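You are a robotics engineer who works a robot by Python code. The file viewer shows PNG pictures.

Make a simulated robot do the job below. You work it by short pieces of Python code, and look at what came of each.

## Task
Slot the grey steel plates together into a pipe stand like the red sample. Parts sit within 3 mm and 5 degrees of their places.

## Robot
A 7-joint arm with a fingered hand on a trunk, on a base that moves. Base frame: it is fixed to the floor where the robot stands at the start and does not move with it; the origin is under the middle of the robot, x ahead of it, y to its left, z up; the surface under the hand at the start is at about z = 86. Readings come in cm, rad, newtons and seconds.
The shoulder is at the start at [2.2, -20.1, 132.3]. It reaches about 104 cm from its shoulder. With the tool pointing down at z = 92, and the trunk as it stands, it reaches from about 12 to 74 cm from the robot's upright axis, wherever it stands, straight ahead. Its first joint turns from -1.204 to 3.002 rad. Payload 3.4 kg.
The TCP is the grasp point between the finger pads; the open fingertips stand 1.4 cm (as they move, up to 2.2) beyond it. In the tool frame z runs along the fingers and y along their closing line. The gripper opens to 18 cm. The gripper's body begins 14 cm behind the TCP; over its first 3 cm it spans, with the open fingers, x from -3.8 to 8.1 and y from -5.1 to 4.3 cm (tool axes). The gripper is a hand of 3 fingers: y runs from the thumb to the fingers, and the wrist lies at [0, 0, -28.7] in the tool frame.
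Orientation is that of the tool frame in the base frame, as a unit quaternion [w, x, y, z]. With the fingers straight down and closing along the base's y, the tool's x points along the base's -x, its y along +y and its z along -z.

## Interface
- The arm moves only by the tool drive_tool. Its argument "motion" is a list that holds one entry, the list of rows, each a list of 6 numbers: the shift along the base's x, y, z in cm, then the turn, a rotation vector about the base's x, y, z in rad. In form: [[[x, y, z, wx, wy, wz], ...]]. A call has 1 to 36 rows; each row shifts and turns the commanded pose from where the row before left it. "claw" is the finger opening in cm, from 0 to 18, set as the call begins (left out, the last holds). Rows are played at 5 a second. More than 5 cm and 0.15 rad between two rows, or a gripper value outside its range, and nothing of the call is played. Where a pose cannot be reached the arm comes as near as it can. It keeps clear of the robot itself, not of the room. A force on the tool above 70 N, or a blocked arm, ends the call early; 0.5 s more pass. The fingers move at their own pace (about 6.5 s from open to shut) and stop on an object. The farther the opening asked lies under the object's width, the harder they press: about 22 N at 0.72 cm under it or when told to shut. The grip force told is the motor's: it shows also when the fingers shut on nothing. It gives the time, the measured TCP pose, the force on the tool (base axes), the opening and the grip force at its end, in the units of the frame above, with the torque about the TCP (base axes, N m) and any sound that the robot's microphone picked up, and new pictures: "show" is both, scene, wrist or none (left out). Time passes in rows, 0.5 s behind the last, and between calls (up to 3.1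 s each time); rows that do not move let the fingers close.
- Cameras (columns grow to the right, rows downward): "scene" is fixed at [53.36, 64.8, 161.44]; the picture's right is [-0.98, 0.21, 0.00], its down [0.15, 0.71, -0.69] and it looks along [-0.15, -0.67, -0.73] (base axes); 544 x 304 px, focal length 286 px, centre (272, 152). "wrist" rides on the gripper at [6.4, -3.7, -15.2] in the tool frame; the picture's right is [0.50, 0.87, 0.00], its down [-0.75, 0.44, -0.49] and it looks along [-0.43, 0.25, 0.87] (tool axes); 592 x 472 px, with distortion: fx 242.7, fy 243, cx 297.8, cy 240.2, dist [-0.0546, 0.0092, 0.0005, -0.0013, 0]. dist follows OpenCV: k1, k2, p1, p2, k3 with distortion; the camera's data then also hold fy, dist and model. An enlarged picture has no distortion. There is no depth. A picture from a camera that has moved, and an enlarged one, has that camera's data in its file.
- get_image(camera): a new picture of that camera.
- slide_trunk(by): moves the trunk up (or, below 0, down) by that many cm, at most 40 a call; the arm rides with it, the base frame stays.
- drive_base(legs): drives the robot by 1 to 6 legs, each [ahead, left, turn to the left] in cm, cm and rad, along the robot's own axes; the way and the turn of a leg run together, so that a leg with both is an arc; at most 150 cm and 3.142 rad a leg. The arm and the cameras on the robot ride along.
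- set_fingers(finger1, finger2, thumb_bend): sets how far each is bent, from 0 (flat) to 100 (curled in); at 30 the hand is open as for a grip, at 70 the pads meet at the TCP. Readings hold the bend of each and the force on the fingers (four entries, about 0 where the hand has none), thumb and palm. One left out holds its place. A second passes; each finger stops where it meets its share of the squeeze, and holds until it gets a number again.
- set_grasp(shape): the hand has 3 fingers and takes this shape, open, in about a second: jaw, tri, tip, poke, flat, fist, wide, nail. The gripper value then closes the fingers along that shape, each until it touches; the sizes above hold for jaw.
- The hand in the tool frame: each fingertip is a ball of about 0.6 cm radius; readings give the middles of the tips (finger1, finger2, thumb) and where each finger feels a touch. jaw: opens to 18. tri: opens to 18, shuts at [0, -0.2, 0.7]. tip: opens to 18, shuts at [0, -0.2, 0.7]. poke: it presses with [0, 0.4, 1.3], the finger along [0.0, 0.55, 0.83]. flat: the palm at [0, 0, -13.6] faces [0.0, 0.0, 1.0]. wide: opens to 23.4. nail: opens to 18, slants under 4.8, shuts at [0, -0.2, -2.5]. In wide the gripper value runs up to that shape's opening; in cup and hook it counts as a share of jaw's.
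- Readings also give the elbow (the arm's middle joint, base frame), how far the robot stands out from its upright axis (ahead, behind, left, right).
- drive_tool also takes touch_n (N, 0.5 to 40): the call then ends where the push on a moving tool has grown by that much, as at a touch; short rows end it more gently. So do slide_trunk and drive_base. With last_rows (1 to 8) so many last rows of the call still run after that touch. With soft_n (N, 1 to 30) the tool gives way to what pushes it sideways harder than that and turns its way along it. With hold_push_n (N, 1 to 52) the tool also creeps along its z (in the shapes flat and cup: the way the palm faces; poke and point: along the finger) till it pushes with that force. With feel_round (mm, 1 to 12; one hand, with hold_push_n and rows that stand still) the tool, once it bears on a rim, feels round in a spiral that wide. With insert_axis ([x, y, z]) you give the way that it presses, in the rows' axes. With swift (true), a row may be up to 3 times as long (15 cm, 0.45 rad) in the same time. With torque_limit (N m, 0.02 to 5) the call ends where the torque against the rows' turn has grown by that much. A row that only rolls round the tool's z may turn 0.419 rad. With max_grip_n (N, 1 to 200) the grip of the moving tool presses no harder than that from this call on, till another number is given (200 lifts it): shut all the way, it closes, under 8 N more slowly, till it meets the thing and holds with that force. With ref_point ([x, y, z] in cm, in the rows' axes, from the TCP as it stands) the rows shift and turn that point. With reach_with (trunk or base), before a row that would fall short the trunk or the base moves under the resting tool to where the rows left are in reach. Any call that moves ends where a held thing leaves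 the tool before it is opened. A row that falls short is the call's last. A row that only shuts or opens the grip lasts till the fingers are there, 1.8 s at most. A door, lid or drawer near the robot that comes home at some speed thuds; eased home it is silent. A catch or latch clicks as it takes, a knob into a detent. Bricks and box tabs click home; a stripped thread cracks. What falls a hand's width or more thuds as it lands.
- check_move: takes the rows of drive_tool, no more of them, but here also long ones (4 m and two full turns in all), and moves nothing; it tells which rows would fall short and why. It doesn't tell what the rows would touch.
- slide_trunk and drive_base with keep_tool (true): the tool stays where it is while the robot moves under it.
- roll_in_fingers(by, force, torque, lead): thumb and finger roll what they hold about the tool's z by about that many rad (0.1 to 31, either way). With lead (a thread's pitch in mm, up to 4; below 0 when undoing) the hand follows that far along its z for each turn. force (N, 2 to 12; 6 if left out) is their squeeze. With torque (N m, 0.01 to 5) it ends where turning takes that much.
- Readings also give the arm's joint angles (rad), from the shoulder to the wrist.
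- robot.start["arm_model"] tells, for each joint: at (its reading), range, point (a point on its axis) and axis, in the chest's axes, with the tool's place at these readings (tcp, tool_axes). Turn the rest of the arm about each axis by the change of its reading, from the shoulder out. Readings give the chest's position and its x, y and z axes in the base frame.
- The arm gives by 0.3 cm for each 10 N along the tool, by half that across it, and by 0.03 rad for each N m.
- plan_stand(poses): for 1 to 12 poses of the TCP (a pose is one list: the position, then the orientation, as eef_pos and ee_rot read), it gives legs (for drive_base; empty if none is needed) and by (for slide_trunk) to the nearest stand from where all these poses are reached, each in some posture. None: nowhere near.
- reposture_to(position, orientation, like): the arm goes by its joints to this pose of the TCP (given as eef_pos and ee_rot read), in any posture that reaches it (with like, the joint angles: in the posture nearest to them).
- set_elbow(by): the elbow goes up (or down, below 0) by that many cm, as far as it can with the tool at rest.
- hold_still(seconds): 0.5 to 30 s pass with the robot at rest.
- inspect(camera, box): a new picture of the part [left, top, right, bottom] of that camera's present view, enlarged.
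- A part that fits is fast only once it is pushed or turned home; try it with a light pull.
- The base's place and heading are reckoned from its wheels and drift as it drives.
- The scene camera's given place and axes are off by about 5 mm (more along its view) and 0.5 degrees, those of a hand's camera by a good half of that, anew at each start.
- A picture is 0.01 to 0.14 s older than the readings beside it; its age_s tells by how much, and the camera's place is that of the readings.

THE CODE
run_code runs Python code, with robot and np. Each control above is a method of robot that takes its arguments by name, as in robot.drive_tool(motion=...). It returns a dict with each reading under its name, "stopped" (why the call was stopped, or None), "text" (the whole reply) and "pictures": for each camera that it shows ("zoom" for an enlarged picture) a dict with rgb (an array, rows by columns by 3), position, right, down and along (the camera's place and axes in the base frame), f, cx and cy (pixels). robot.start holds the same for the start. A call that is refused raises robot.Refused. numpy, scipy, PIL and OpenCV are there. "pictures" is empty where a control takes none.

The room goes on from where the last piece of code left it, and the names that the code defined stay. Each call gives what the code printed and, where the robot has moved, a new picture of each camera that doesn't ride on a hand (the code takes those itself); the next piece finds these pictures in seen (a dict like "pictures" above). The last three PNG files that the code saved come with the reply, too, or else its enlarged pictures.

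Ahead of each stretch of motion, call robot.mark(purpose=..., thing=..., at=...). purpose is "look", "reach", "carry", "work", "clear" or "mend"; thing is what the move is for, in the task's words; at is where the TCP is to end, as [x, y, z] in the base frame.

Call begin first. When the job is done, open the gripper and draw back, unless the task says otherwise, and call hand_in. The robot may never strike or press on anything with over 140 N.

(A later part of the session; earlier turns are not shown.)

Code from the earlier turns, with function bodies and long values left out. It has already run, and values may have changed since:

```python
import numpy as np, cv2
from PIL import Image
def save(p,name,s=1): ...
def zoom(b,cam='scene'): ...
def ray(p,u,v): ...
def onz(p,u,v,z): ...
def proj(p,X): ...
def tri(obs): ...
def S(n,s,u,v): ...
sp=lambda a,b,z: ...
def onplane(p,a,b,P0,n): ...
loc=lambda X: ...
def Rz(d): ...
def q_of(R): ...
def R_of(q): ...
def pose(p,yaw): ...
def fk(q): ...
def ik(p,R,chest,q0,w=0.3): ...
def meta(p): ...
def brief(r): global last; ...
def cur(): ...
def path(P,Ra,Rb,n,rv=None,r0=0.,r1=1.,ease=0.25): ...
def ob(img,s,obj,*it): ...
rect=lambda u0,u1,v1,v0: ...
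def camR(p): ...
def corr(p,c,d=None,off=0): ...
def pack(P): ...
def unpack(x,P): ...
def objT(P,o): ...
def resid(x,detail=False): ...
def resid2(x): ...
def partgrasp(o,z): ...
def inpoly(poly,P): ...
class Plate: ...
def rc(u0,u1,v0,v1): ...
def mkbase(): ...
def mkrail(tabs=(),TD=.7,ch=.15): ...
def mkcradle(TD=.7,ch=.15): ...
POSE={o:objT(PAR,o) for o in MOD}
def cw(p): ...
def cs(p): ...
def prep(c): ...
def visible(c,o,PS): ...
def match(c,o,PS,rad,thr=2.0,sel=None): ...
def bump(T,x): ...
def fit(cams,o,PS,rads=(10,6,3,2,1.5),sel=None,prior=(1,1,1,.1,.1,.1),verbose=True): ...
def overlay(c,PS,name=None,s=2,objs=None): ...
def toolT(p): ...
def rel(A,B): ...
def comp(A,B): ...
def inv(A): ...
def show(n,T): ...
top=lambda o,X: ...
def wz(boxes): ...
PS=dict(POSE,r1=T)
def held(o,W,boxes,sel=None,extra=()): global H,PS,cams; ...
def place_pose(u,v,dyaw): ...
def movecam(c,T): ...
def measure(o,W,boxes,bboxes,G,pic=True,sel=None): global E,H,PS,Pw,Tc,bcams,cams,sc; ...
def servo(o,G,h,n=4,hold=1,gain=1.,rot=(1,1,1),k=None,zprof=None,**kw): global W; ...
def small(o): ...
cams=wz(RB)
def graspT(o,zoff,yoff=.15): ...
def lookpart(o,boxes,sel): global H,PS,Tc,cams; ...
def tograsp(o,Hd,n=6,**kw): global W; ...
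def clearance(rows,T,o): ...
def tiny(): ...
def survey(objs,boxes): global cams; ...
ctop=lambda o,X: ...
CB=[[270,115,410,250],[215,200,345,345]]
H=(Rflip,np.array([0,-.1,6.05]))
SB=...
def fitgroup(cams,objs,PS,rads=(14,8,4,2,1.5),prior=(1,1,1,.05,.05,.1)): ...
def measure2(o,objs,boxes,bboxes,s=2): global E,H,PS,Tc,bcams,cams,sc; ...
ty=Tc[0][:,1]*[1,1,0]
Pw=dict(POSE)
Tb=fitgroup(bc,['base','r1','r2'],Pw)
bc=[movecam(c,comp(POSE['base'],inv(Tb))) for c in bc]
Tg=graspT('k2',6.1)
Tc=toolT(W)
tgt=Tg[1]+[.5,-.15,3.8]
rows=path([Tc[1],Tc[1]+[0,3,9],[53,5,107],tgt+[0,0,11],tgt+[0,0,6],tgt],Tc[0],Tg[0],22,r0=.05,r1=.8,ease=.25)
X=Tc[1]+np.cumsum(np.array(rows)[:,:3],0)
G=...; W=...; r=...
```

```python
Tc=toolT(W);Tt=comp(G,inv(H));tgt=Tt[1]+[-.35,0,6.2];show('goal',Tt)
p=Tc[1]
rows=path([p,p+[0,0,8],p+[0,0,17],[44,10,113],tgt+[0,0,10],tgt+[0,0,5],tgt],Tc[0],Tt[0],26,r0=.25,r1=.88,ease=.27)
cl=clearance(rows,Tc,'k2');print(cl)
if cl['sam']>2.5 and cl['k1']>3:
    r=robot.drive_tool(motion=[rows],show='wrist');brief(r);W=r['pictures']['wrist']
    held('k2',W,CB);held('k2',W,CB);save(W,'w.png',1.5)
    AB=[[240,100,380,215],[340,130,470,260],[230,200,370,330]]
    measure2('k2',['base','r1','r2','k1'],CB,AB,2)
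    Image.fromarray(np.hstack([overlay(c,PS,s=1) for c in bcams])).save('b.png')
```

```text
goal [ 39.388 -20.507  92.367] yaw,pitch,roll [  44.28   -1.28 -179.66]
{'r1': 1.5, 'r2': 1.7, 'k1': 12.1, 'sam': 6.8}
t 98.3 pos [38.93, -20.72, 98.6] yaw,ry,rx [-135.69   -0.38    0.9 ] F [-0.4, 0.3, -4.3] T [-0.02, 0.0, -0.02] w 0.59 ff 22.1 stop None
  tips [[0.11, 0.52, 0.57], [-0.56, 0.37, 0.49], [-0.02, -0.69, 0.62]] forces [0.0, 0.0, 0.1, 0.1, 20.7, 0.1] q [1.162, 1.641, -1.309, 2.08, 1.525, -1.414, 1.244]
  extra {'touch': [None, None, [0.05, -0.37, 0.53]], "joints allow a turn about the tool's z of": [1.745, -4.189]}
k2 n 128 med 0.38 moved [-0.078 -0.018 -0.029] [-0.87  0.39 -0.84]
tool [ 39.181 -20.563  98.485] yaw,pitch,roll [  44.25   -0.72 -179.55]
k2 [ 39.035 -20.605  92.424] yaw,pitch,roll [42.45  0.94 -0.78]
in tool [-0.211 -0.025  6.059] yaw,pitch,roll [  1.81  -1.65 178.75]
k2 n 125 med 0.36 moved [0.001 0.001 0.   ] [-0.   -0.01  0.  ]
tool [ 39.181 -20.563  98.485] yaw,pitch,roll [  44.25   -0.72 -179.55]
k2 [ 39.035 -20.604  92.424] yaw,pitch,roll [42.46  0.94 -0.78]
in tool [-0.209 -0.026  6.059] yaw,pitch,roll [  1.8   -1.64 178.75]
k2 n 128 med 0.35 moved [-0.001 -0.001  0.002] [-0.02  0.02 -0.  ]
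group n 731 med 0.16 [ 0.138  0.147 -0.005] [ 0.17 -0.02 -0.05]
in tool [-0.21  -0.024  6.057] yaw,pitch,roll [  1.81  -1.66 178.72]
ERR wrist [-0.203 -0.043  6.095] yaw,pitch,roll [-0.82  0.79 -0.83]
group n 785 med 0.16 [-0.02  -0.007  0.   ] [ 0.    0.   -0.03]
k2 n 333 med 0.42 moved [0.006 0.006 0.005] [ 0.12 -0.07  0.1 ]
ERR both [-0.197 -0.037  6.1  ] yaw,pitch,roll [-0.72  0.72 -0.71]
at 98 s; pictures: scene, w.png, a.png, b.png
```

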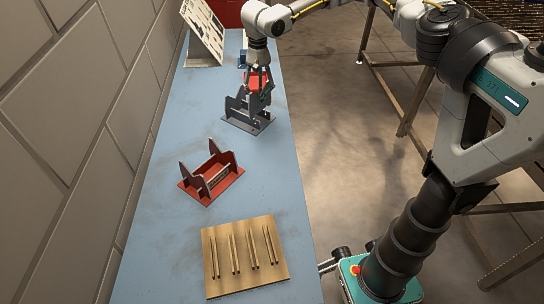

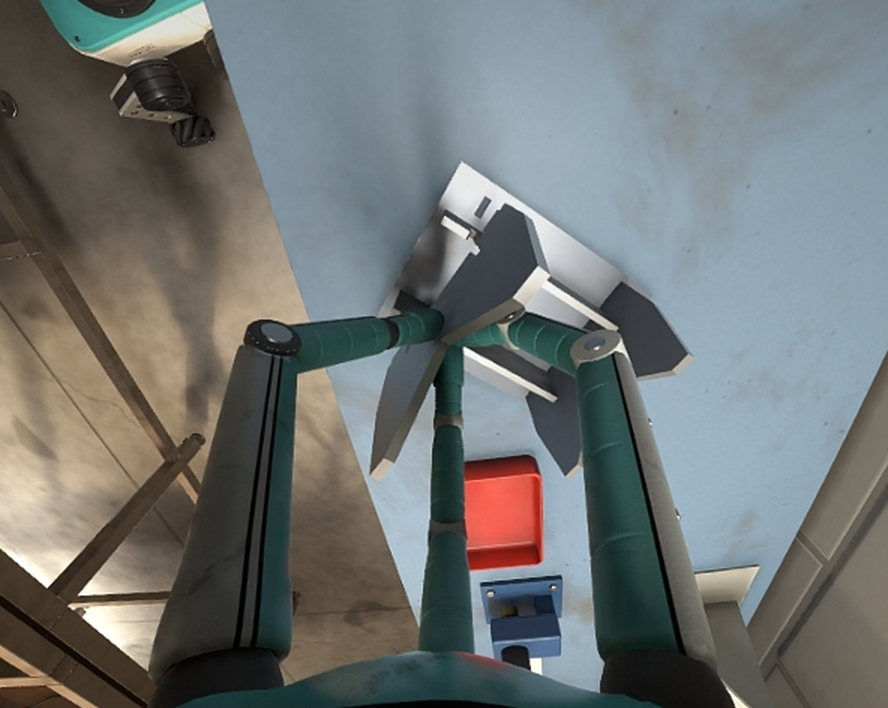

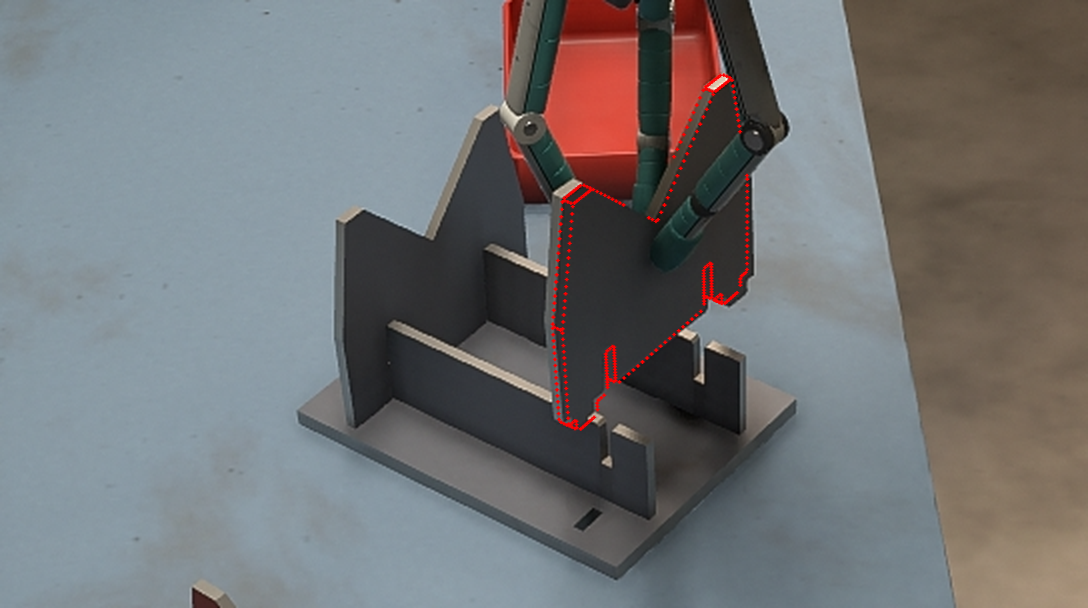

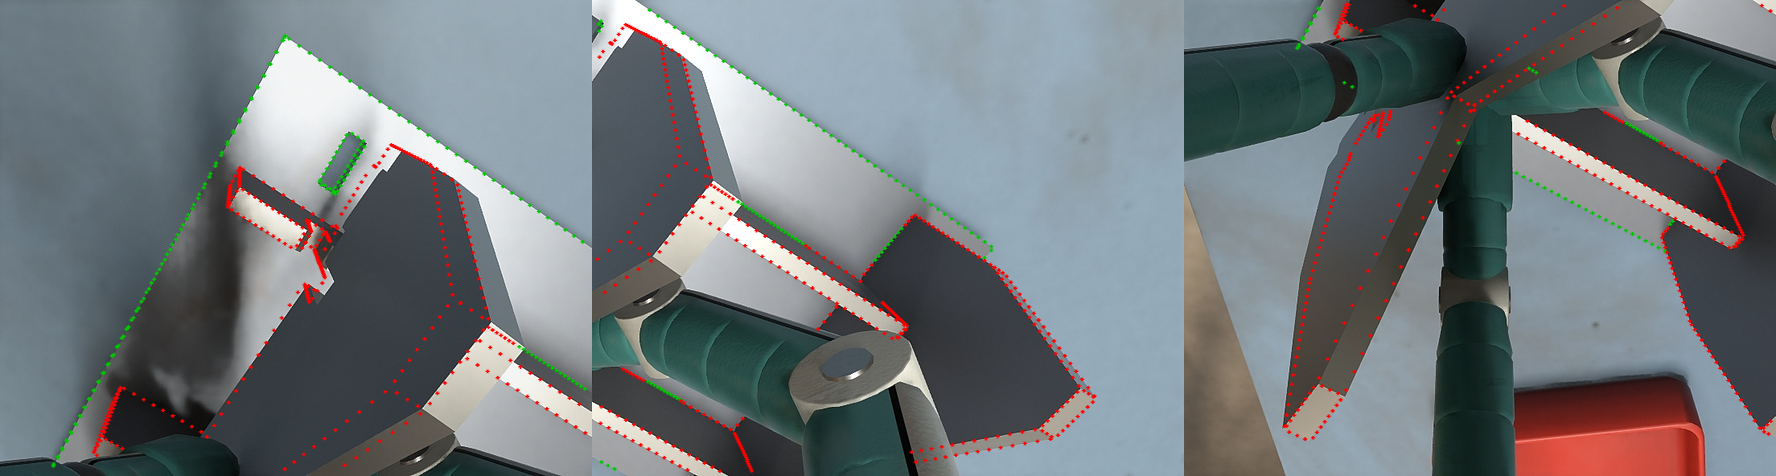

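```python
def relock(o,yaws):
    global H
    cams=wz(CB);best=None
    for y in yaws:
        P=dict(POSE);P[o]=bump(comp(toolT(W),H),np.array([0,0,0,0,0,np.radians(y)]))
        P[o]=fit(cams,o,P,verbose=False);n=sum(len(match(c,o,P,1.5)[0]) for c in cams)
        if best is None or n>best[0]: best=(n,P[o])
    H=rel(toolT(W),best[1]);print('relock',best[0])
relock('k2',[-2,-3,-4,-5])
measure2('k2',['base','r1','r2','k1'],CB,AB,2)
Image.fromarray(np.hstack([overlay(c,PS,s=1) for c in bcams])).save('b.png')
```

```text
relock 328
k2 n 333 med 0.11 moved [-0.  0. -0.] [ 0.  0. -0.]
group n 731 med 0.17 [ 0.138  0.147 -0.005] [ 0.17 -0.03 -0.05]
in tool [-0.17  -0.103  6.032] yaw,pitch,roll [   4.81   -1.51 -179.62]
ERR wrist [-0.164  0.037  6.121] yaw,pitch,roll [-3.82  0.66  0.87]
group n 774 med 0.16 [-0.02  -0.007  0.   ] [ 0.    0.   -0.03]
k2 n 627 med 0.13 moved [-0.     0.001  0.003] [-0.  0.  0.]
ERR both [-0.164  0.037  6.124] yaw,pitch,roll [-3.82  0.66  0.87]
at 98 s; pictures: a.png, b.png
```

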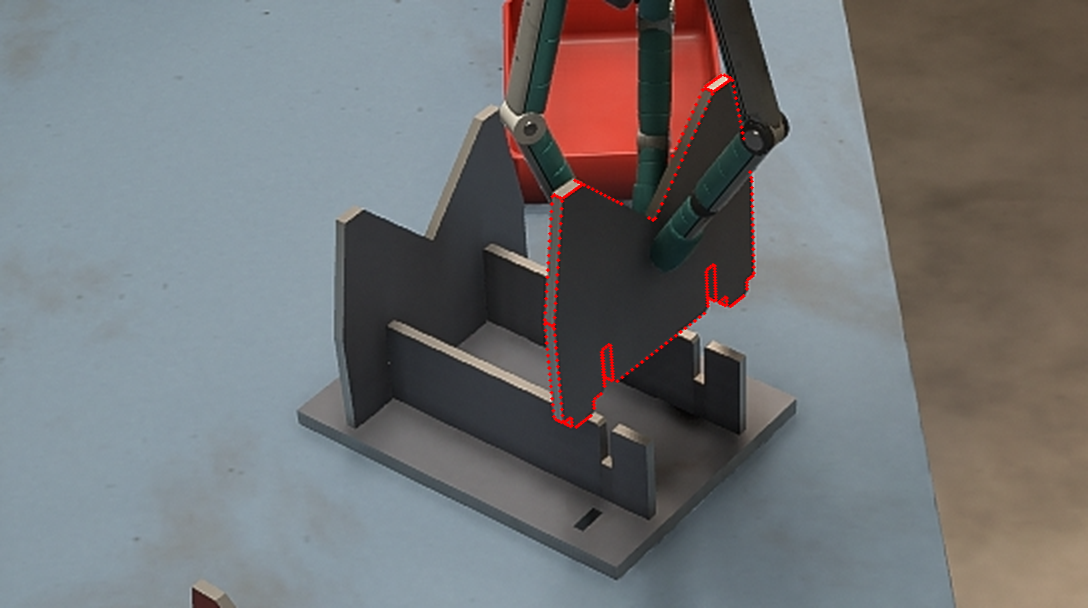

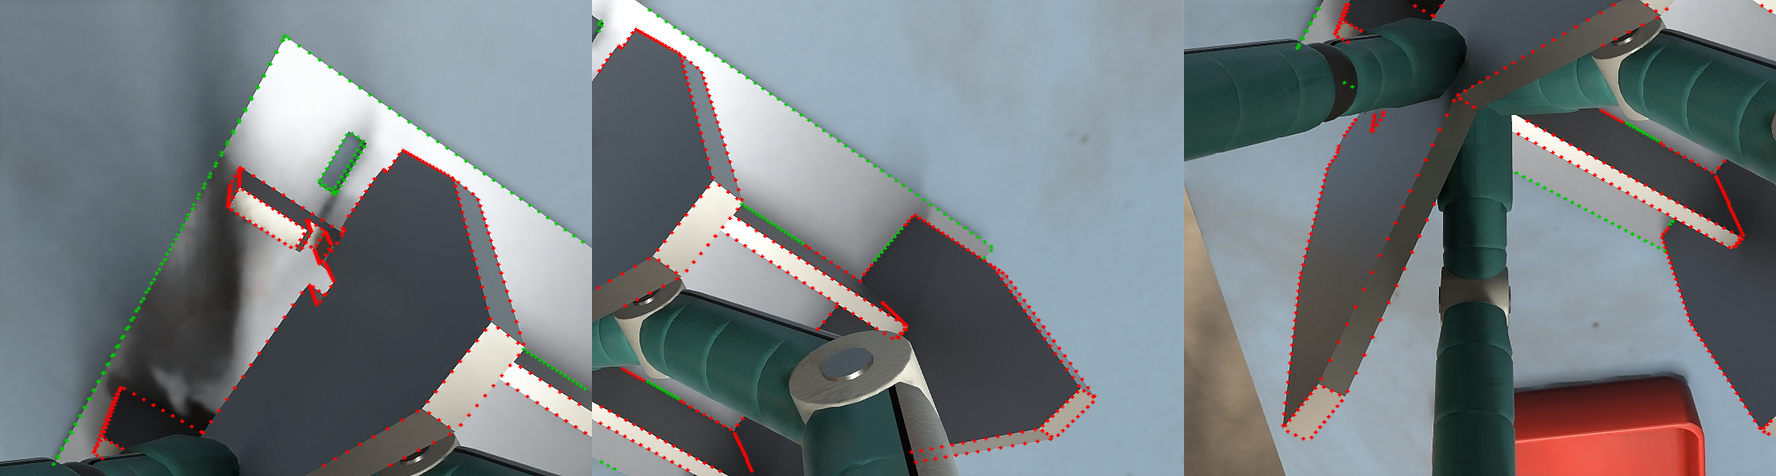

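```python
OBJ=['base','r1','r2','k1']
servo('k2',G,4.65,n=5,k=4);relock('k2',[-2,0,2]);measure2('k2',OBJ,CB,AB,1)
```

```text
cmd [ 0.034  0.115 -1.469] [-0.22 -1.07  3.83]
t 99.8 pos [39.22, -20.55, 96.98] yaw,ry,rx [-131.83   -1.49    1.17] F [-0.3, 0.7, -4.5] T [-0.01, -0.01, -0.01] w 0.59 ff 22.4 stop None
  tips [[0.11, 0.52, 0.57], [-0.56, 0.37, 0.49], [-0.02, -0.69, 0.62]] forces [0.0, 0.0, 0.1, 0.1, 20.9, 0.0] q [1.136, 1.648, -1.332, 2.087, 1.499, -1.349, 1.182]
  extra {'touch': [None, None, [-0.01, -0.34, 0.59]], "joints allow a turn about the tool's z of": [1.745, -4.014]}
relock 332
k2 n 338 med 0.12 moved [0. 0. 0.] [ 0. -0.  0.]
group n 645 med 0.2 [0.105 0.123 0.113] [ 0.16 -0.09 -0.08]
in tool [-0.172 -0.106  6.034] yaw,pitch,roll [   4.92   -1.51 -179.59]
ERR wrist [0.098 0.003 4.609] yaw,pitch,roll [-0.08 -0.44  0.04]
group n 746 med 0.16 [-0.019 -0.007  0.   ] [ 0.    0.   -0.03]
k2 n 616 med 0.18 moved [0.001 0.001 0.013] [-0.02  0.01  0.01]
ERR both [0.098 0.004 4.623] yaw,pitch,roll [-0.06 -0.44  0.03]
at 100 s; pictures: scene, a.png
```

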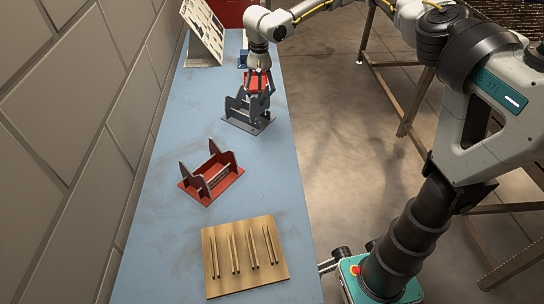

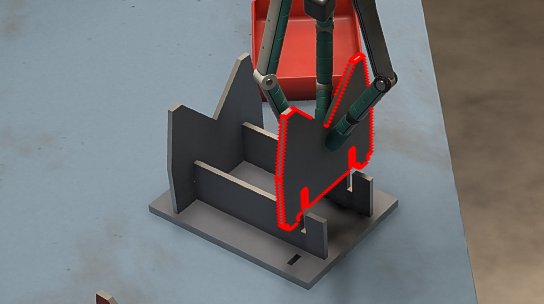

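```python
servo('k2',G,2.45,k=2,zprof=[.3,.6,1,1,1,1,1,.8],gain=.8,rot=(0,.6,0),touch_n=5)
measure2('k2',OBJ,CB,AB,1);tiny()
```

```text
cmd [-0.039 -0.04  -2.159] [-0.15  0.15  0.  ]
t 101.9 pos [39.04, -20.43, 95.02] yaw,ry,rx [-131.83   -1.49    1.17] F [0.1, -0.9, -3.8] T [-0.01, -0.01, 0.01] w 0.59 ff 22.0 stop None
  tips [[0.11, 0.52, 0.57], [-0.56, 0.37, 0.49], [-0.02, -0.69, 0.62]] forces [0.0, 0.0, 0.0, 0.0, 20.8, 0.0] q [1.105, 1.639, -1.356, 2.077, 1.47, -1.3, 1.187]
  extra {'touch': [None, None, [0.0, -0.4, 0.59]], "joints allow a turn about the tool's z of": [1.745, -4.014]}
k2 n 322 med 0.13 moved [-0.039  0.005 -0.001] [ 0.04  0.43 -0.13]
group n 581 med 0.18 [0.072 0.134 0.003] [ 0.07 -0.17 -0.06]
in tool [-0.21  -0.113  6.034] yaw,pitch,roll [   5.05   -1.95 -179.56]
ERR wrist [-0.006  0.065  2.545] yaw,pitch,roll [-0.24 -0.01  0.09]
group n 673 med 0.16 [-0.022 -0.006  0.   ] [ 0.    0.   -0.01]
k2 n 577 med 0.17 moved [-0.002  0.002  0.008] [0.   0.02 0.01]
ERR both [-0.008  0.067  2.553] yaw,pitch,roll [-0.24  0.01  0.09]
at 102 s; pictures: scene, a.png
```

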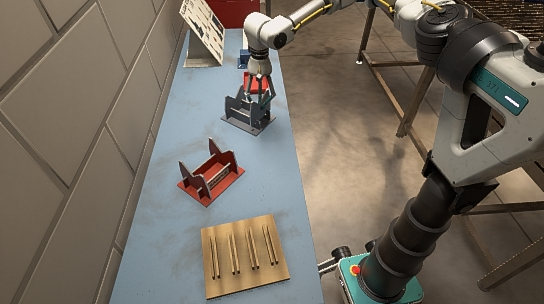

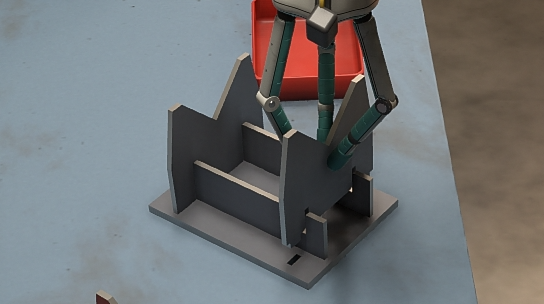

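```python
servo('k2',G,0.92,k=1,zprof=[.2,.5,.8,1,1,1,1,1,.7],gain=.9,rot=(0,0,.6),touch_n=5)
measure2('k2',OBJ,CB,AB,1);tiny()
```

```text
cmd [ 0.045 -0.039 -1.625] [0.   0.   0.13]
t 104.1 pos [39.17, -20.54, 93.21] yaw,ry,rx [-131.83   -1.49    1.17] F [-0.4, 1.0, -3.9] T [-0.01, 0.03, 0.02] w 0.59 ff 21.8 stop None
  tips [[0.11, 0.52, 0.57], [-0.56, 0.37, 0.49], [-0.02, -0.69, 0.62]] forces [0.0, 0.0, 0.1, 0.2, 21.1, 0.1] q [1.079, 1.627, -1.375, 2.063, 1.447, -1.26, 1.189]
  extra {'touch': [None, None, [0.04, -0.43, 0.65]], "joints allow a turn about the tool's z of": [1.745, -4.014]}
k2 n 271 med 0.13 moved [0.    0.021 0.001] [ 0.22 -0.01  0.24]
group n 532 med 0.2 [0.115 0.115 0.035] [ 0.13 -0.09 -0.1 ]
in tool [-0.208 -0.135  6.032] yaw,pitch,roll [   4.8    -1.93 -179.33]
ERR wrist [-0.005  0.004  0.815] yaw,pitch,roll [ 0.02 -0.03  0.29]
group n 657 med 0.16 [-0.022 -0.005  0.   ] [ 0.  0. -0.]
k2 n 508 med 0.18 moved [0.001 0.001 0.005] [ 0. -0.  0.]
ERR both [-0.004  0.005  0.82 ] yaw,pitch,roll [ 0.02 -0.03  0.29]
at 104 s; pictures: scene, a.png
```

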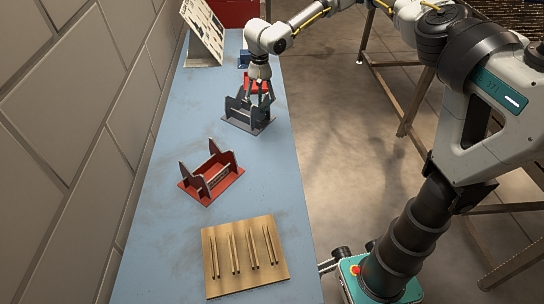

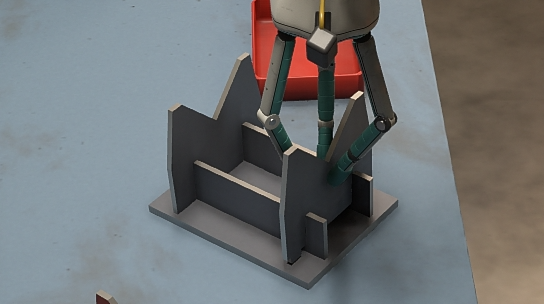

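```python
robot.mark(purpose='work',thing='second grey V cradle plate',at=[39.2,-20.5,92.4])
rows=[[0,0,-.12,0,0,0]]+[[0,0,-.17,0,0,0]]*5+[[0,0,-.12,0,0,0],[0]*6,[0]*6]
r=robot.drive_tool(motion=[rows],show='wrist',touch_n=9);brief(r);W=r['pictures']['wrist']
measure2('k2',OBJ,CB,AB,1);tiny()
```

```text
t 106.1 pos [39.0, -20.55, 92.34] yaw,ry,rx [-131.83   -1.64    1.11] F [2.2, 1.3, 2.1] T [-0.05, -0.01, -0.03] w 0.63 ff 21.8 stop None
  tips [[0.11, 0.52, 0.57], [-0.56, 0.37, 0.49], [-0.02, -0.69, 0.62]] forces [0.0, 0.1, 0.0, 0.2, 22.1, 0.0] q [1.063, 1.621, -1.386, 2.056, 1.435, -1.236, 1.19]
  extra {'mean force': [0.96, 1.55, 0.98], 'touch': [None, None, [-0.01, -0.4, 0.65]], "joints allow a turn about the tool's z of": [1.745, -4.189]}
k2 n 255 med 0.14 moved [ 0.015 -0.036  0.052] [-0.31  0.07 -0.02]
group n 479 med 0.16 [0.085 0.205 0.082] [ 0.1  -0.07  0.  ]
in tool [-0.195 -0.097  5.982] yaw,pitch,roll [   4.82   -2.   -179.64]
ERR wrist [-0.005  0.023 -0.016] yaw,pitch,roll [ 0.   -0.02 -0.  ]
group n 645 med 0.15 [-0.024 -0.006  0.   ] [ 0.    0.   -0.01]
k2 n 463 med 0.13 moved [-0.     0.001  0.004] [-0.  0.  0.]
ERR both [-0.005  0.024 -0.013] yaw,pitch,roll [ 0.01 -0.02 -0.  ]
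at 106 s; pictures: scene, a.png
```

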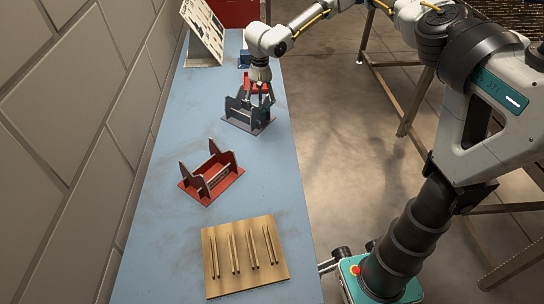

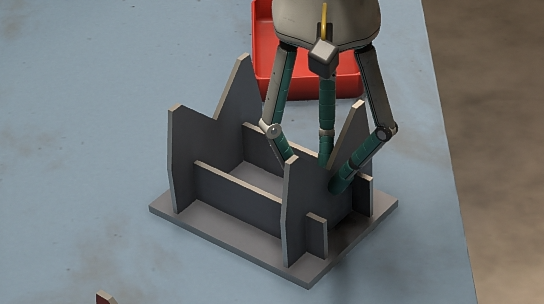

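```python
POSE['k2']=PS['k2']
robot.mark(purpose='clear',thing='grey pipe stand',at=[37.5,-21.0,112.0])
ty=Tc[0][:,1]*[1,1,0]
rows=[[0,0,.15,0,0,0],[0]*6,[0]*6,[0]*6,[ty[0]*.2,ty[1]*.2,.3,0,0,0],[ty[0]*.2,ty[1]*.2,1,0,0,0],[0,0,1.7,0,0,0],[0,0,2.4,0,0,0],[0,0,3,0,0,0],[-.3,0,3.2,0,0,0],[-.5,0,3.2,0,0,0],[-.5,0,2.5,0,0,0],[-.3,0,1.5,0,0,0],[-.1,0,.7,0,0,0]]
r=robot.drive_tool(motion=[rows],claw=8,show='wrist');brief(r);W=r['pictures']['wrist']
ALL=['base','r1','r2','k1','k2']
bc=wz([[245,90,370,200],[320,110,450,250],[260,160,390,270]]);Tb=fitgroup(bc,ALL,POSE)
bc=[movecam(c,comp(POSE['base'],inv(Tb))) for c in bc]
sc=cs(zoom(SB));sc['rs']=.35
Ts=fitgroup([sc],['base'],POSE,rads=(6,3,2),prior=(.3,.3,.002,1e-4,1e-4,.03));sc=movecam(sc,comp(POSE['base'],inv(Ts)))
for o,g in dict(r1=(0,-3.4,0),r2=(0,3.4,180),k1=(-6.2,0,-90),k2=(6.2,0,-90)).items():
    show(o,rel(place_pose(*g),fit(bc+[sc],o,POSE,rads=(6,3,2,1.5))))
save(zoom([160,78,300,212]),'a.png',3);save(sc,'b.png',2);save(zoom([235,80,460,280],'wrist'),'c.png',1.5)
```

```text
t 109.4 pos [37.76, -20.9, 111.84] yaw,ry,rx [-131.83   -1.59    1.21] F [0.2, 0.2, -0.1] T [0.0, -0.03, 0.0] w 8.03 ff 0.0 stop None
  tips [[3.99, 2.3, 0.67], [-4.03, 2.25, 0.7], [0.01, -4.7, 0.69]] forces [0.1, 0.1, 0.0, 0.0, 0.0, 0.0] q [1.377, 1.681, -1.15, 2.107, 1.703, -1.717, 1.173]
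  extra {"joints allow a turn about the tool's z of": [1.745, -4.014]}
group n 1849 med 0.14 [0.086 0.163 0.064] [ 0.11  0.03 -0.14]
group n 189 med 0.1 [-0.004 -0.015  0.   ] [ 0.    0.   -0.08]
r1 n 621 med 0.14 moved [-0.035  0.079  0.013] [ 1.11  0.01 -0.04]
r1 [-0.001  0.069  0.015] yaw,pitch,roll [-0.04  0.01  1.11]
r2 n 612 med 0.13 moved [-0.016  0.002  0.027] [ 0.02  0.04 -0.03]
r2 [ 0.001 -0.016  0.029] yaw,pitch,roll [-0.03  0.04  0.02]
k1 n 563 med 0.11 moved [ 0.003 -0.008  0.009] [-0.07  0.04 -0.03]
k1 [-0.015 -0.01   0.012] yaw,pitch,roll [ 0.07  0.04 -0.07]
k2 n 724 med 0.12 moved [-0.007 -0.001  0.036] [-0.04  0.04 -0.  ]
k2 [-0.012  0.022  0.019] yaw,pitch,roll [ 0.    0.02 -0.04]
at 109 s; pictures: scene, a.png, b.png, c.png
```

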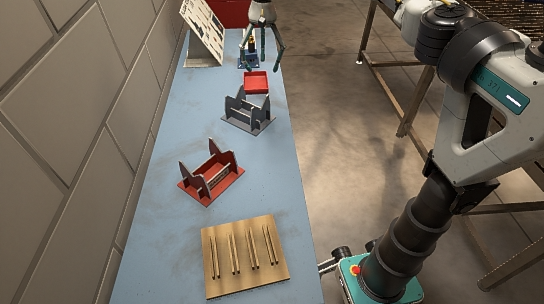

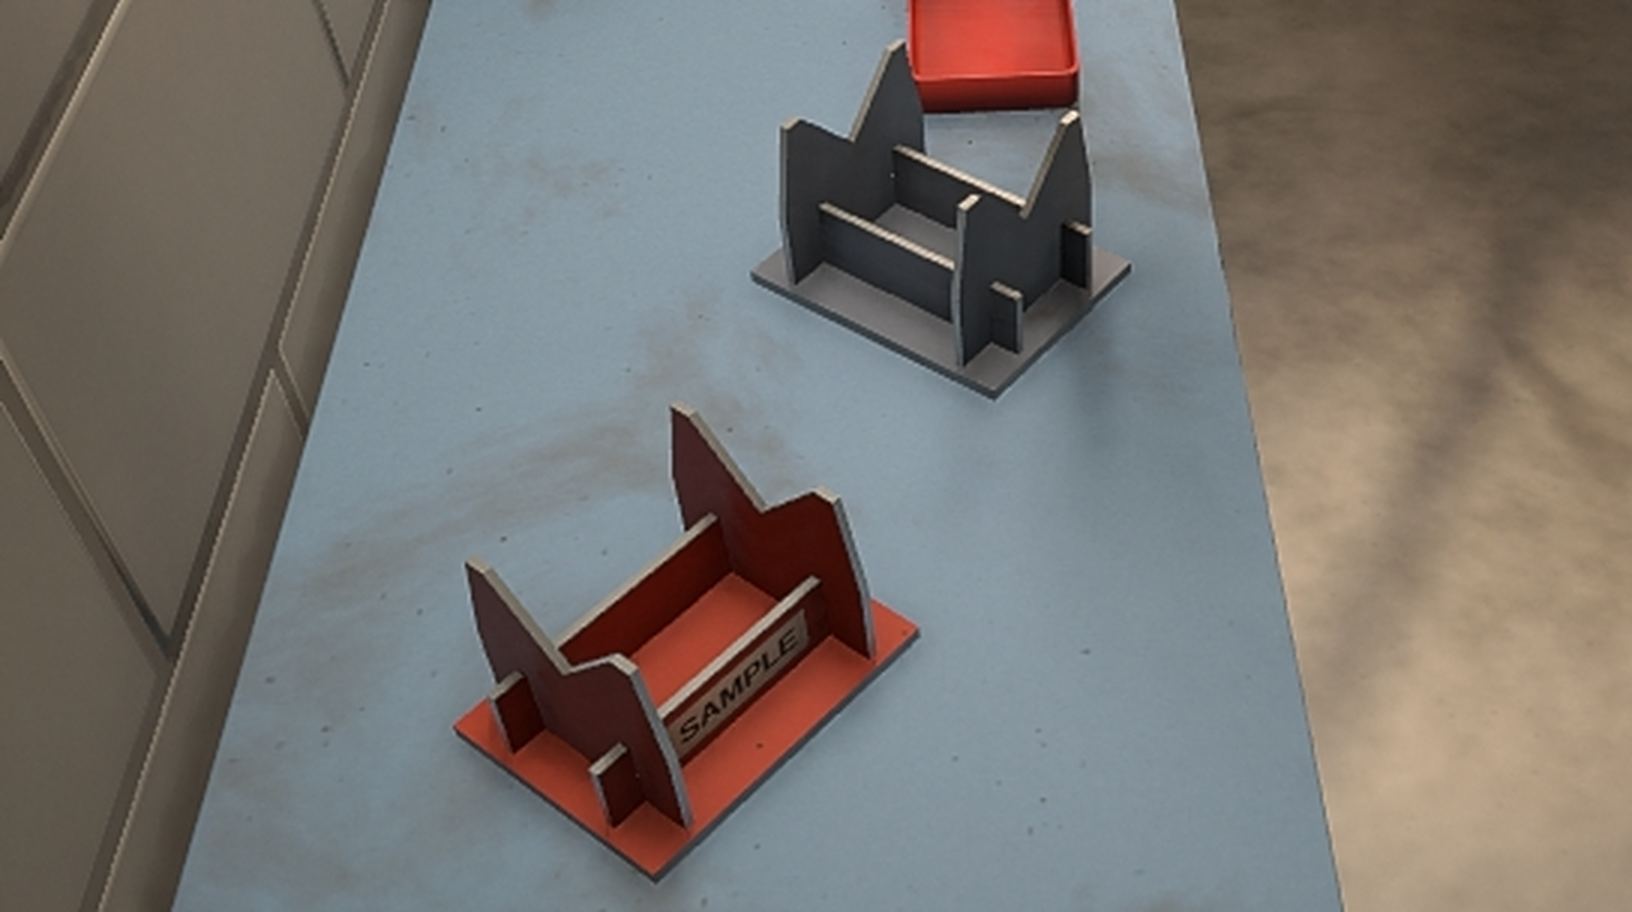

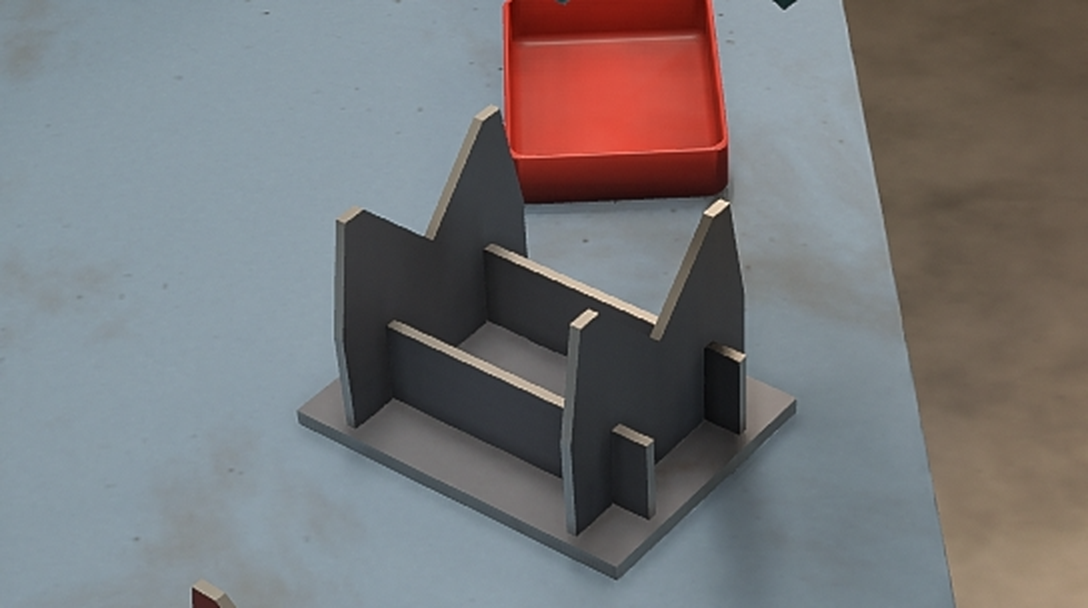

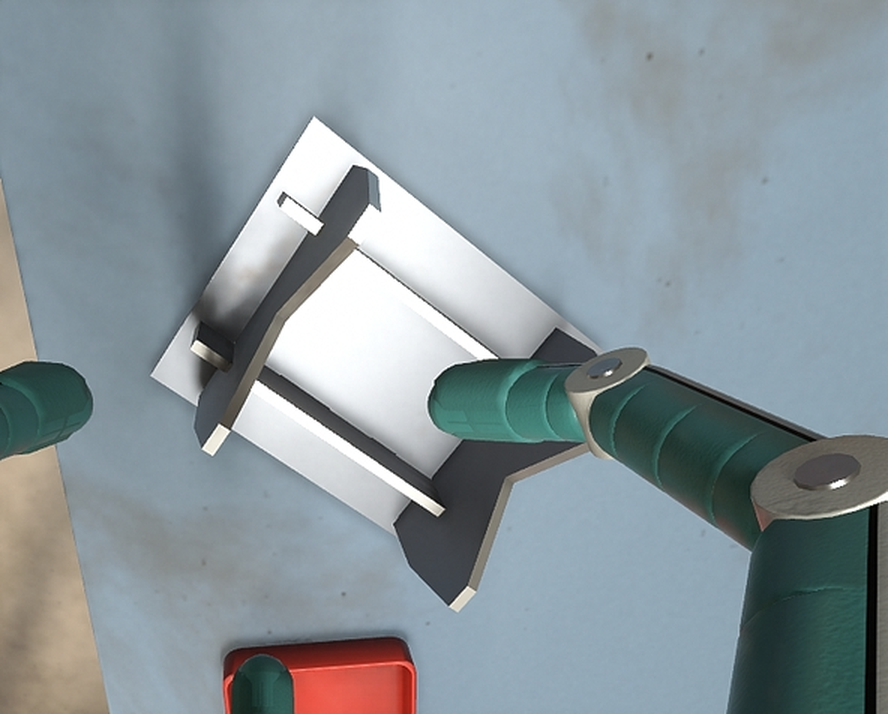

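Request:
hand_in()

```text
Handed in.
```

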